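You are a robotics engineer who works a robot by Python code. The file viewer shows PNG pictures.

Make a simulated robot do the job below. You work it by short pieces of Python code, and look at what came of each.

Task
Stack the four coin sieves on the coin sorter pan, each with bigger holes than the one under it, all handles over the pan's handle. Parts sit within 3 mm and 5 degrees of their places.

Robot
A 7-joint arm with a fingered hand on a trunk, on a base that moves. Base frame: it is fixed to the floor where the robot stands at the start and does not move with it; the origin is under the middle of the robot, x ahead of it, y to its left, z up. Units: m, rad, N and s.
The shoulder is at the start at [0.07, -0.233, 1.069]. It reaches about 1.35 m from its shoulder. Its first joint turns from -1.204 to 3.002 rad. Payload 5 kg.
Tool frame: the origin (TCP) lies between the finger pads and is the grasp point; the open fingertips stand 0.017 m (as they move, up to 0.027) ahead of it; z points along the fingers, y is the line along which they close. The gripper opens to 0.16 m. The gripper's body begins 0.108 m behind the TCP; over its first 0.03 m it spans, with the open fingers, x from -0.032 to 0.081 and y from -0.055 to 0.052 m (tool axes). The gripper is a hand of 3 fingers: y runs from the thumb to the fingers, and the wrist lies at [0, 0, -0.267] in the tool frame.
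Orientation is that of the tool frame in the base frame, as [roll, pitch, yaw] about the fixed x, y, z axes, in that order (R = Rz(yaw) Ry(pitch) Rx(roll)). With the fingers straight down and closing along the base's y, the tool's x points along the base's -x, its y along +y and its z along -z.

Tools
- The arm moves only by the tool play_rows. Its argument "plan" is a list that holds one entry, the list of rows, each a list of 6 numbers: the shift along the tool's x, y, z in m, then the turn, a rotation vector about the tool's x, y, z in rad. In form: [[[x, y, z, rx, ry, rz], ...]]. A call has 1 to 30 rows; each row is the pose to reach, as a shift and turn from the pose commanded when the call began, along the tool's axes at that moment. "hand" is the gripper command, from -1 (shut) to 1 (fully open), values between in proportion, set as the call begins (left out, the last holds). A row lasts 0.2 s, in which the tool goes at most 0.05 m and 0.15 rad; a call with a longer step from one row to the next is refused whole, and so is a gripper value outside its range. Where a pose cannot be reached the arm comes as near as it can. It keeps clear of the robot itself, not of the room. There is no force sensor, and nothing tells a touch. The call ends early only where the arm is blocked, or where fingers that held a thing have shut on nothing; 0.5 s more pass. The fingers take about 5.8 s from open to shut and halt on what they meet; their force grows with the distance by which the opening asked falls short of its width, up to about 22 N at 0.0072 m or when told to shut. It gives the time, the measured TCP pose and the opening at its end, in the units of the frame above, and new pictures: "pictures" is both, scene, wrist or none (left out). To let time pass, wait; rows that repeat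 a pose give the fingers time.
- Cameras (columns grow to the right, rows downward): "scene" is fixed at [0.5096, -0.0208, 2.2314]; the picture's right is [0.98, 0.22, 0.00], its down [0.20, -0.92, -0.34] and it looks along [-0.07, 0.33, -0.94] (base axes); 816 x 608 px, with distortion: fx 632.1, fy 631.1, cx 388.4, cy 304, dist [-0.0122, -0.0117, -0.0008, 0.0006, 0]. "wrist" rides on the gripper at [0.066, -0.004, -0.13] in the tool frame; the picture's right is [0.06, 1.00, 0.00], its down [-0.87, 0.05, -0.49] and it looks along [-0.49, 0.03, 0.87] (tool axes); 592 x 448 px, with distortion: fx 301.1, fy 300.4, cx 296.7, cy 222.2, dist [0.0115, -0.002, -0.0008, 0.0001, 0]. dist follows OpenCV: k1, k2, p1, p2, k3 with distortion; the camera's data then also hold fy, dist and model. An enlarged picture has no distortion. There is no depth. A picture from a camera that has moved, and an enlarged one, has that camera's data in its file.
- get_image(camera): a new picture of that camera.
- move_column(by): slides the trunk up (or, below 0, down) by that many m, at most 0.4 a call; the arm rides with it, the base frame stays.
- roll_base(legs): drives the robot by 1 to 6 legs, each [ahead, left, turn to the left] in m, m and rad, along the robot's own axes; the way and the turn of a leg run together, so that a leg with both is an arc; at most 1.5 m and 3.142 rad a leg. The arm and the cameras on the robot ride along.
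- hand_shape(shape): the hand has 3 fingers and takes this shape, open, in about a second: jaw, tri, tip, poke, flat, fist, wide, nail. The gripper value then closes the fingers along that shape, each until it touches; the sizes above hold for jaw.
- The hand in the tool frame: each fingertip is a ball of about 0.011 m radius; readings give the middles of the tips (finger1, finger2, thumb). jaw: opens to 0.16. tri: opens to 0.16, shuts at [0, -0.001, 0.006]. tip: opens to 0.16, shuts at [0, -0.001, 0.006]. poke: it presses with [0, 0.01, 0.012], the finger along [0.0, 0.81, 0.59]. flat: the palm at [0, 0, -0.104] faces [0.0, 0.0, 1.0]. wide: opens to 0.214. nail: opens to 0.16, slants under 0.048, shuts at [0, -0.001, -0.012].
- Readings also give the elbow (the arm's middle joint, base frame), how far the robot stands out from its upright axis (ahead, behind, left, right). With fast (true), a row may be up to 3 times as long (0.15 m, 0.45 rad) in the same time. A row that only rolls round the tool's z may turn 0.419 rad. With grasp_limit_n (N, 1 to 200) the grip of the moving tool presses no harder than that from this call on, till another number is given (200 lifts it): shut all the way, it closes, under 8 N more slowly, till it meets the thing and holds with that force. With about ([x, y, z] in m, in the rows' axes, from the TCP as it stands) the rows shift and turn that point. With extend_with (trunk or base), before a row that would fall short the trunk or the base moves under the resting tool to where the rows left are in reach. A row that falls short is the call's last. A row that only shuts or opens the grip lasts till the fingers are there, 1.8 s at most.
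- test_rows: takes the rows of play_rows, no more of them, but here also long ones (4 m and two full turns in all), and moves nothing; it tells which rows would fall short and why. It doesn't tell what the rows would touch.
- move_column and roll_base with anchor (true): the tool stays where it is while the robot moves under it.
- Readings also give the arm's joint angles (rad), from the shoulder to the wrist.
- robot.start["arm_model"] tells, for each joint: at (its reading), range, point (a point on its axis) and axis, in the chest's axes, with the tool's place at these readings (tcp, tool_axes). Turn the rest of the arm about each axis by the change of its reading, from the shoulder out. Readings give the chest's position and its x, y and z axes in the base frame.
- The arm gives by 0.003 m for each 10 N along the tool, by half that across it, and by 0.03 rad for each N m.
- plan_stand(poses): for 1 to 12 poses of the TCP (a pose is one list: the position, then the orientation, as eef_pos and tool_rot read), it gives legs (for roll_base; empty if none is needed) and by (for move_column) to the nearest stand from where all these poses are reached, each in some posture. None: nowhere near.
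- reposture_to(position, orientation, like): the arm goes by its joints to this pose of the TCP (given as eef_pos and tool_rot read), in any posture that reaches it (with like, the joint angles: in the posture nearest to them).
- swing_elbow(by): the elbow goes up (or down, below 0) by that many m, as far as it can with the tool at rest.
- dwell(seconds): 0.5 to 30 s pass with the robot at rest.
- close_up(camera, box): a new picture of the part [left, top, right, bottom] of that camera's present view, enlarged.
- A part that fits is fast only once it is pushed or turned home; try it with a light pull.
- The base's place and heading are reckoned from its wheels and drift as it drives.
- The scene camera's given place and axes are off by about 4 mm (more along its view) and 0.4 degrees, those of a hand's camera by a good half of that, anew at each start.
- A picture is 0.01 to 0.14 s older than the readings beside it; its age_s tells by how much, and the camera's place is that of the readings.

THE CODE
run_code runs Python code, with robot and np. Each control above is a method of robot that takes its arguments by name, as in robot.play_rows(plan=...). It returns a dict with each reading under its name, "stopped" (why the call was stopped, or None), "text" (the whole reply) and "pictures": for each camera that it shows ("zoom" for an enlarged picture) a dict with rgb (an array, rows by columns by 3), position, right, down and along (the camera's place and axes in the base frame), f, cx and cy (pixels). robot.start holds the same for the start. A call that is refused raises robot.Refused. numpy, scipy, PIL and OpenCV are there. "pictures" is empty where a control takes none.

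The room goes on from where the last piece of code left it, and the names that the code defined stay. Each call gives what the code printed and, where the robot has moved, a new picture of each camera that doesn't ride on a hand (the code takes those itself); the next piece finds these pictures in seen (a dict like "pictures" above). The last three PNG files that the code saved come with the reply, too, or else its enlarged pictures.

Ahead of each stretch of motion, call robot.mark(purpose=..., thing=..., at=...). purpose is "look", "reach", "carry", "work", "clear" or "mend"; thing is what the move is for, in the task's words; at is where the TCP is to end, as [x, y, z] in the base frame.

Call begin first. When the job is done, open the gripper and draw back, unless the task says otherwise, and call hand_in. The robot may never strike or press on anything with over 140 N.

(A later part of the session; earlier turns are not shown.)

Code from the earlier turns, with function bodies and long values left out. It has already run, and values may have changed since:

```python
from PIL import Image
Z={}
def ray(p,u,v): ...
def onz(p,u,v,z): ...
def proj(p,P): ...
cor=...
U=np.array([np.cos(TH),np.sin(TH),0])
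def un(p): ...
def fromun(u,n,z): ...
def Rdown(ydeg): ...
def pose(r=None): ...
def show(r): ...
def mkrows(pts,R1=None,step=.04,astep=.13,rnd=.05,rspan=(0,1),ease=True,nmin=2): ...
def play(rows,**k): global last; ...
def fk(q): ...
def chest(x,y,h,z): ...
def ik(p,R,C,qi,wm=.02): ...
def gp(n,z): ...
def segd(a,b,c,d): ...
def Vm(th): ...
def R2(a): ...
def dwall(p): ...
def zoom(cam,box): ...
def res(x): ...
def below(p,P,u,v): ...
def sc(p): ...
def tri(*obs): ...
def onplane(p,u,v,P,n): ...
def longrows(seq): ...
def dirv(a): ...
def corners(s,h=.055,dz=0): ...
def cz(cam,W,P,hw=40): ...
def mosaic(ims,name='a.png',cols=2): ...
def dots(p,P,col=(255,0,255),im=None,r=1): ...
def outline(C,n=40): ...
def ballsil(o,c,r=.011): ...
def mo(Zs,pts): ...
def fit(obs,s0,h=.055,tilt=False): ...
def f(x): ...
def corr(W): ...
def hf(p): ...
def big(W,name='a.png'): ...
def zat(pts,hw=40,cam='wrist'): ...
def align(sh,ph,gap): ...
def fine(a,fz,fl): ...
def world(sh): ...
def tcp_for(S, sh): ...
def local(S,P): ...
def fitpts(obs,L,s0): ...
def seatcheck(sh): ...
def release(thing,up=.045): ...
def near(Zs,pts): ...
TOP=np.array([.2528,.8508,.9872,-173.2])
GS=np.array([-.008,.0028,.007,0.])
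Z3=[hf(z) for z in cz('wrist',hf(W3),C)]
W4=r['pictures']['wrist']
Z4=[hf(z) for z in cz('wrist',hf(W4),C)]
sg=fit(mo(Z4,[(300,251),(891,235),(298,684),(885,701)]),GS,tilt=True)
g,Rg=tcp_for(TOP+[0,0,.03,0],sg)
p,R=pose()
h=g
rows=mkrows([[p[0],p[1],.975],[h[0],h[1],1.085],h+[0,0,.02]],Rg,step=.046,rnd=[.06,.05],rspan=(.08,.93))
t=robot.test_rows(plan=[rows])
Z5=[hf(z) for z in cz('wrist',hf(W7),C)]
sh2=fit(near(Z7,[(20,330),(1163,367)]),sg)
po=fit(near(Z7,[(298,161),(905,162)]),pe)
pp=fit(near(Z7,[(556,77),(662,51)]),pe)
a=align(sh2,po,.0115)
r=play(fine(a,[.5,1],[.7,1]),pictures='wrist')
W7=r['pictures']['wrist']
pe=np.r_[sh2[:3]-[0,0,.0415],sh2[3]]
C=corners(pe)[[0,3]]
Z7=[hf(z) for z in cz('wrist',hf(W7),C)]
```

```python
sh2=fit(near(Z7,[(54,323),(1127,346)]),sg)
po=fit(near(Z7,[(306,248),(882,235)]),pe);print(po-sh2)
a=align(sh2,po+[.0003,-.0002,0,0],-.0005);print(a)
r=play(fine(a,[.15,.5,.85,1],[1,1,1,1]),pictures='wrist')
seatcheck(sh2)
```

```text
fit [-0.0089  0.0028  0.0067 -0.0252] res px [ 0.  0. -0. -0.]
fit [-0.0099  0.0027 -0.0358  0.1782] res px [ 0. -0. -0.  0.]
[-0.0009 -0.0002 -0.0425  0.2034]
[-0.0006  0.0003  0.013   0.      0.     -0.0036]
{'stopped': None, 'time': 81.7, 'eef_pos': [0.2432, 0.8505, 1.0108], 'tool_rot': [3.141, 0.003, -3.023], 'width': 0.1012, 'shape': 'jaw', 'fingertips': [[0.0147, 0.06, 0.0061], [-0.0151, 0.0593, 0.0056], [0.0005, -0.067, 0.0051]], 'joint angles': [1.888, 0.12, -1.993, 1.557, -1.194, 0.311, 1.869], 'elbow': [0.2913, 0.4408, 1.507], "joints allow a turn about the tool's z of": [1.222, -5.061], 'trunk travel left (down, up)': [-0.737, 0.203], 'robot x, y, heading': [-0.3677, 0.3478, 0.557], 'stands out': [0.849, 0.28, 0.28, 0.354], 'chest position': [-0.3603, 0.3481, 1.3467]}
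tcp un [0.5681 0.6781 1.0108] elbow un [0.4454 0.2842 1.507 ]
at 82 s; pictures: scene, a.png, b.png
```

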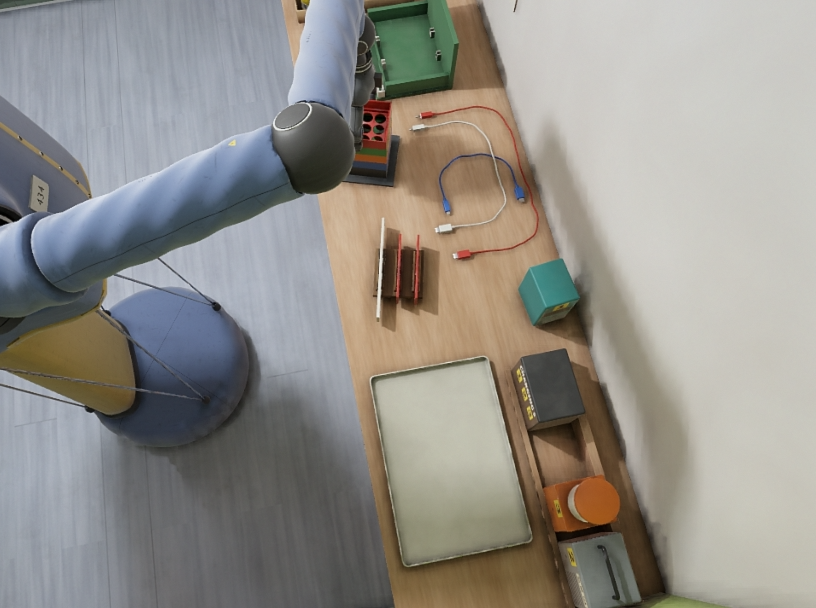

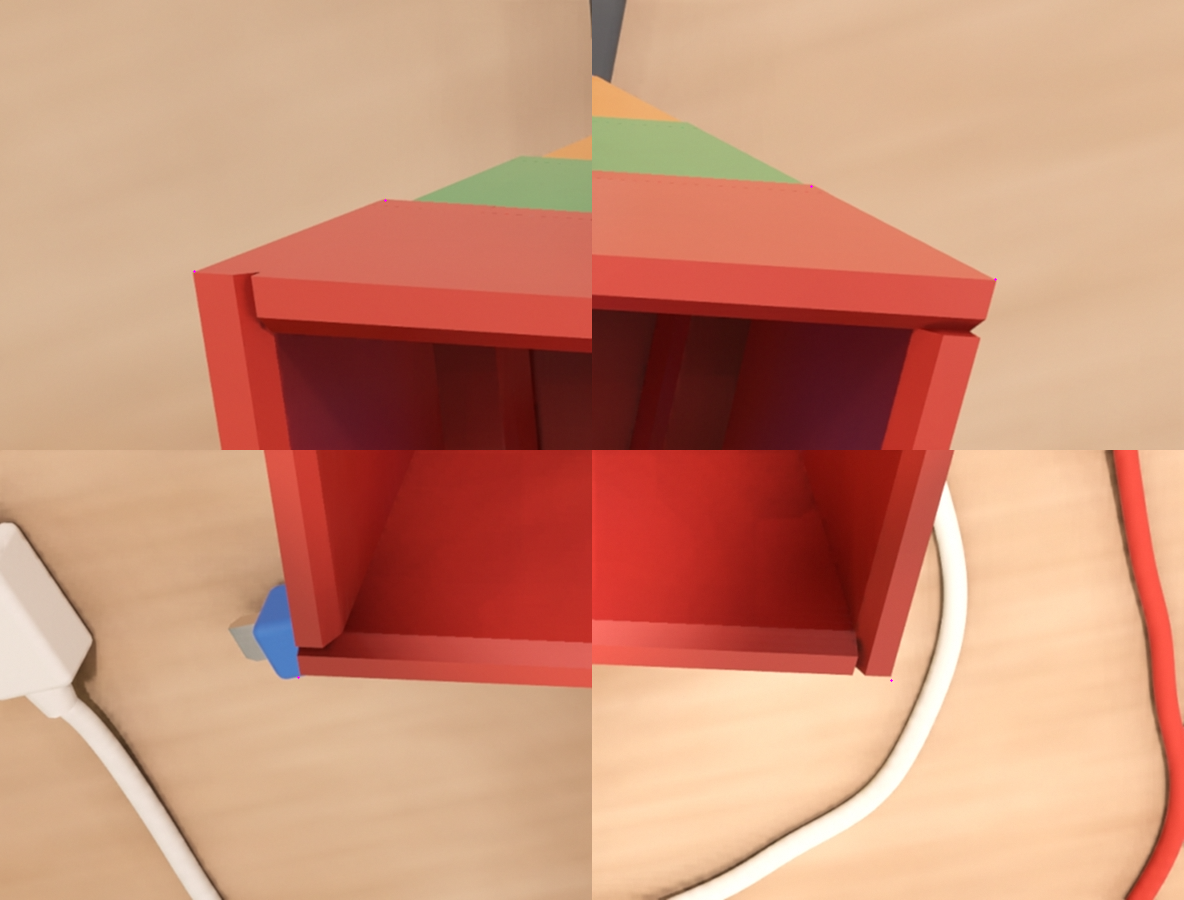

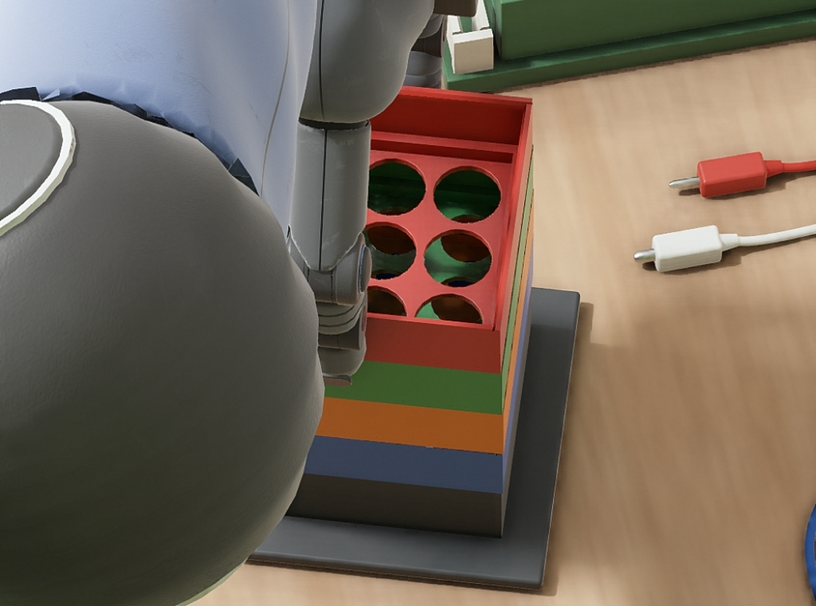

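```python
p,R=pose();e=p-U*.18+[0,0,.085]
robot.mark(purpose='clear',thing='the 28 mm coin sieve',at=[float(a) for a in e])
r=play([[0,0,0,0,0,0]],hand=.65)
assert r['width']>.12
r=play(mkrows([p+[0,0,.075],e],step=.04,rnd=.035),hand=1,pictures='wrist')
W9=r['pictures']['wrist'];big(W9)
zs=zoom('scene',[315,88,420,195]);Image.fromarray(zs['rgb']).resize((1632,1212),Image.LANCZOS).save('b.png')
uv=proj(W9,np.vstack([corners(TOP,dz=.03),corners(TOP,.075,-.13)]));print(uv)
zw=zoom('wrist',[max(uv[:,0].min()-10,0),max(uv[:,1].min()-10,0),min(uv[:,0].max()+10,592),min(uv[:,1].max()+10,448)]);big(zw,'c.png')
```

```text
{'stopped': None, 'time': 83.1, 'eef_pos': [0.2431, 0.8506, 1.011], 'tool_rot': [3.141, 0.003, -3.023], 'width': 0.132, 'shape': 'jaw', 'fingertips': [[0.0157, 0.0762, 0.0072], [-0.0152, 0.0756, 0.0075], [0.0002, -0.079, 0.0051]], 'joint angles': [1.888, 0.12, -1.993, 1.555, -1.194, 0.312, 1.869], 'elbow': [0.2913, 0.4408, 1.507], "joints allow a turn about the tool's z of": [1.222, -5.061], 'trunk travel left (down, up)': [-0.737, 0.203], 'robot x, y, heading': [-0.3677, 0.3478, 0.557], 'stands out': [0.85, 0.28, 0.28, 0.354], 'chest position': [-0.3604, 0.3481, 1.3467]}
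tcp un [0.5681 0.6782 1.011 ] elbow un [0.4454 0.2842 1.507 ]
{'stopped': None, 'time': 85.1, 'eef_pos': [0.0792, 0.7776, 1.0911], 'tool_rot': [3.138, 0.003, -3.012], 'width': 0.16, 'shape': 'jaw', 'fingertips': [[0.0143, 0.0895, 0.0073], [-0.0149, 0.0908, 0.006], [0.0002, -0.0922, 0.0047]], 'joint angles': [2.033, 0.147, -1.868, 1.962, -1.19, 0.33, 2.243], 'elbow': [0.2694, 0.4119, 1.5879], "joints allow a turn about the tool's z of": [0.698, -5.411], 'trunk travel left (down, up)': [-0.737, 0.203], 'robot x, y, heading': [-0.3677, 0.3478, 0.557], 'stands out': [0.673, 0.28, 0.28, 0.368], 'chest position': [-0.3615, 0.3481, 1.3465]}
tcp un [0.3886 0.6782 1.0911] elbow un [0.4136 0.2667 1.5879]
[[284.5267 293.6824]
 [279.3893 369.0891]
 [379.0665 373.3766]
 [403.4735 299.8522]
 [274.2274 197.9151]
 [271.0212 283.5249]
 [364.7286 288.4603]
 [384.9481 204.8552]]
at 85 s; pictures: scene, a.png, b.png, c.png
```

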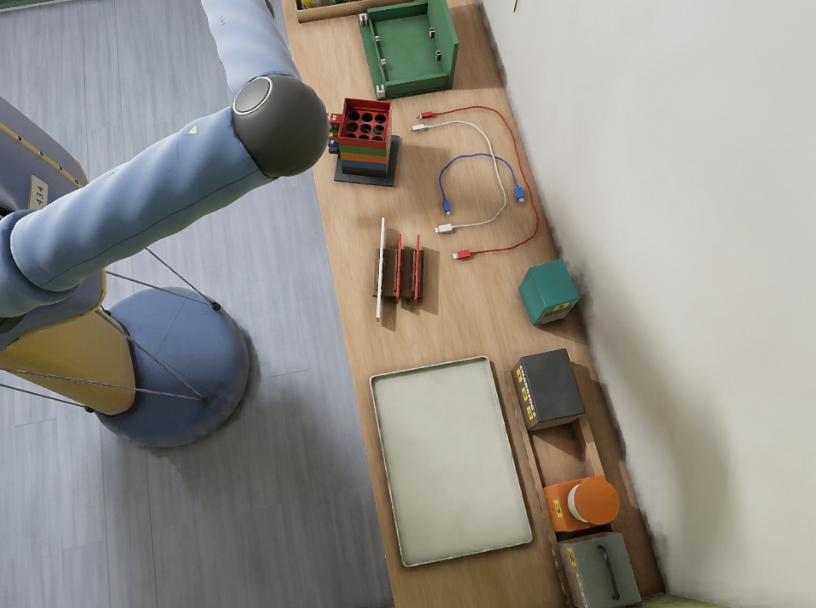

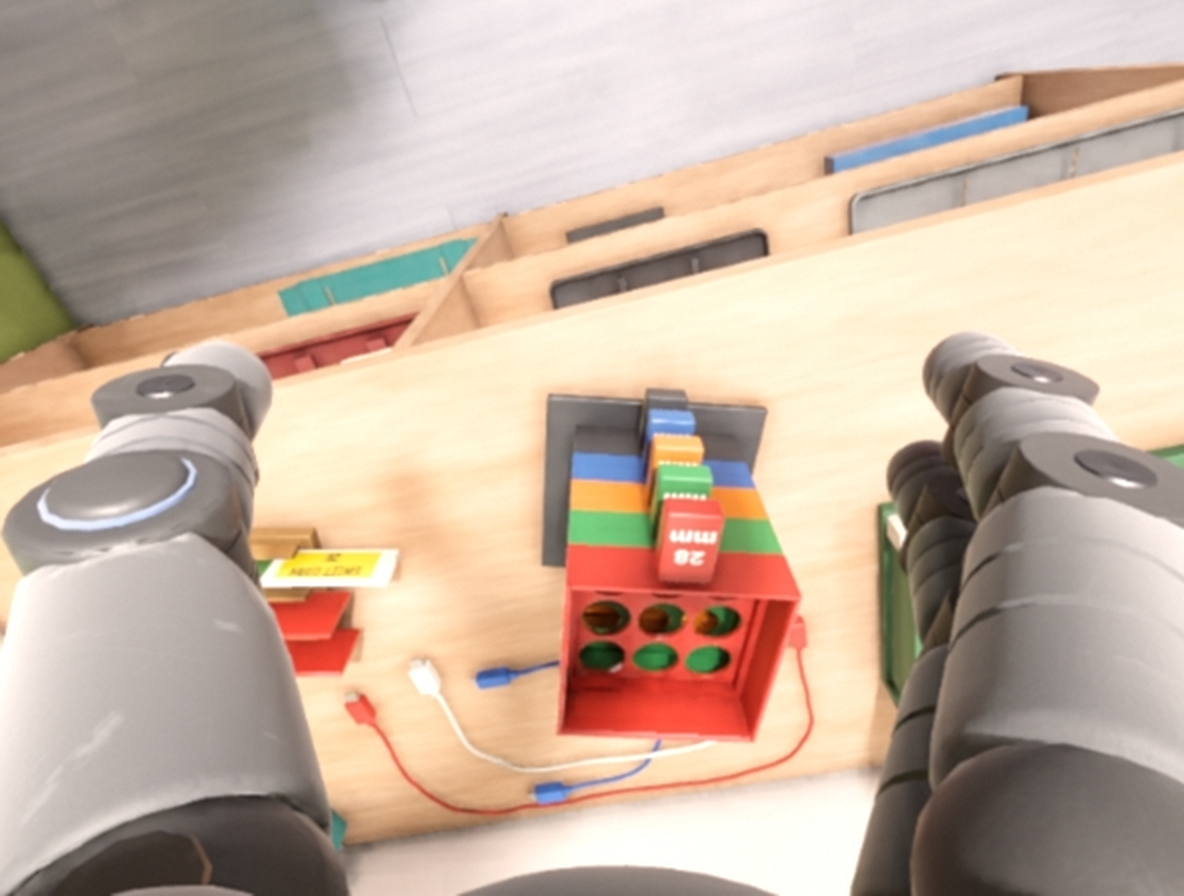

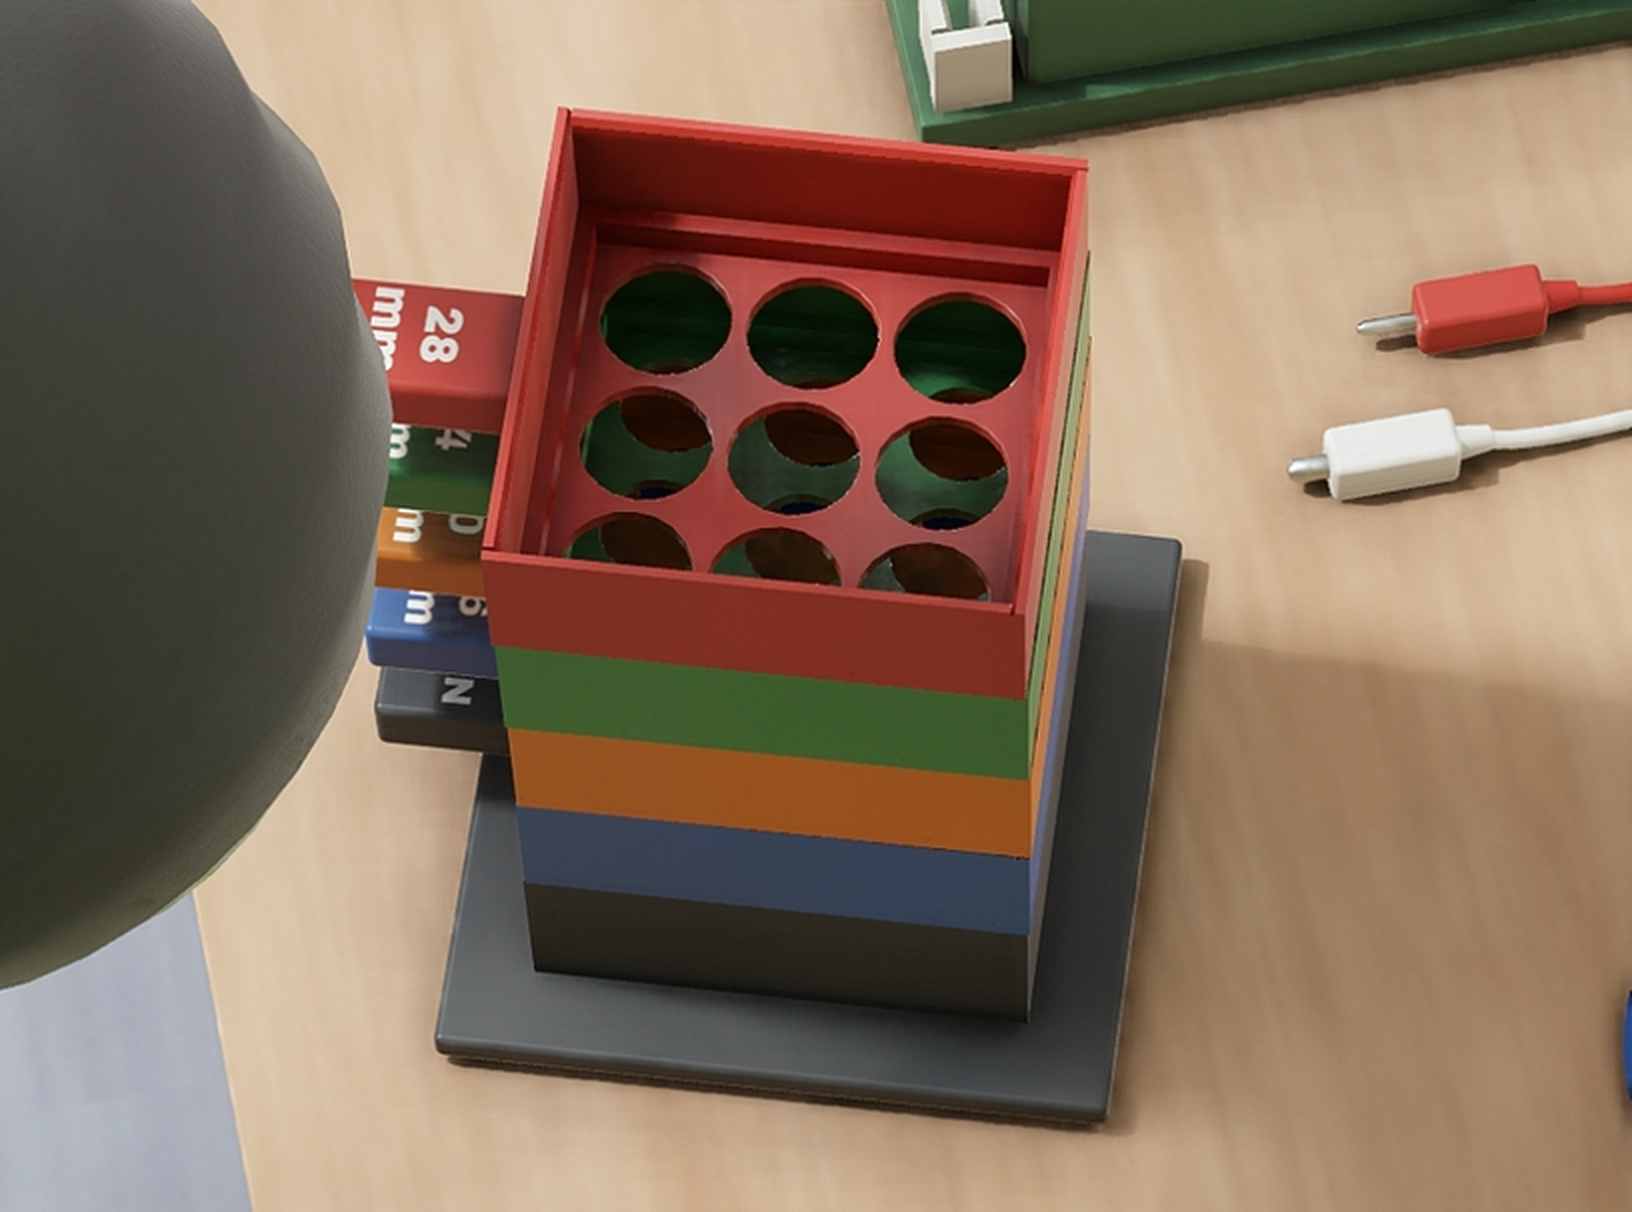

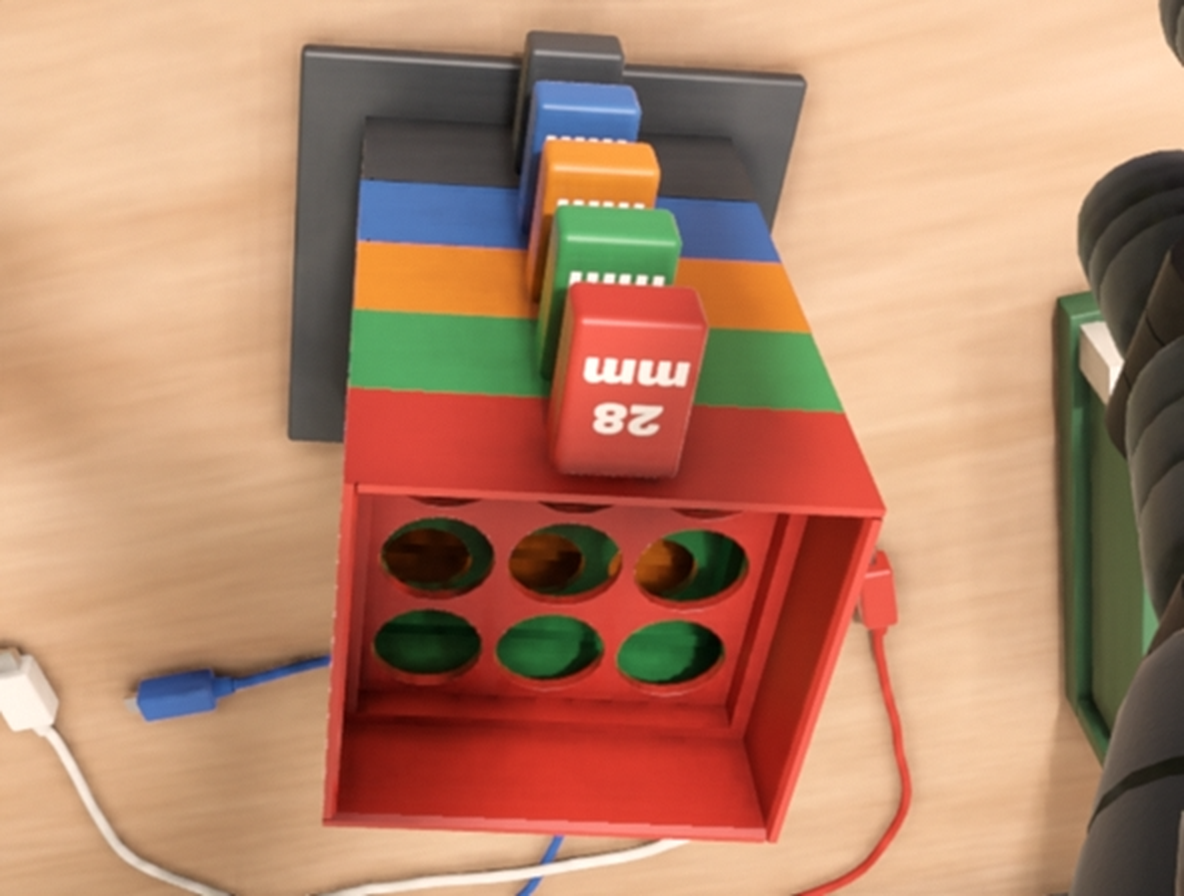

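```python
P0=np.array([onz(Z['pan'],u,v,.897) for u,v in cor['pan']])
P1=np.array([onz(zs,u/2,v/2,.897+.12) for u,v in[(558,107),(1087,160),(1026,615),(482,559)]])
def yaw(P): d=P[1]-P[0]+P[2]-P[3];return np.degrees(np.arctan2(d[1],d[0]))
print('offset mm',(P1.mean(0)-P0.mean(0))[:2]*1000,'yaw',yaw(P1)-yaw(P0),np.linalg.norm(np.roll(P1,1,0)-P1,axis=1),np.linalg.norm(np.roll(P0,1,0)-P0,axis=1))
```

```text
offset mm [ 0.2858 -1.5152] yaw -0.13140134270941584 [0.1103 0.1097 0.1103 0.1099] [0.1099 0.1097 0.1102 0.1097]
at 85 s; pictures: none, as the robot has not moved
```

Request:
hand_in()

```text
Handed in.
```

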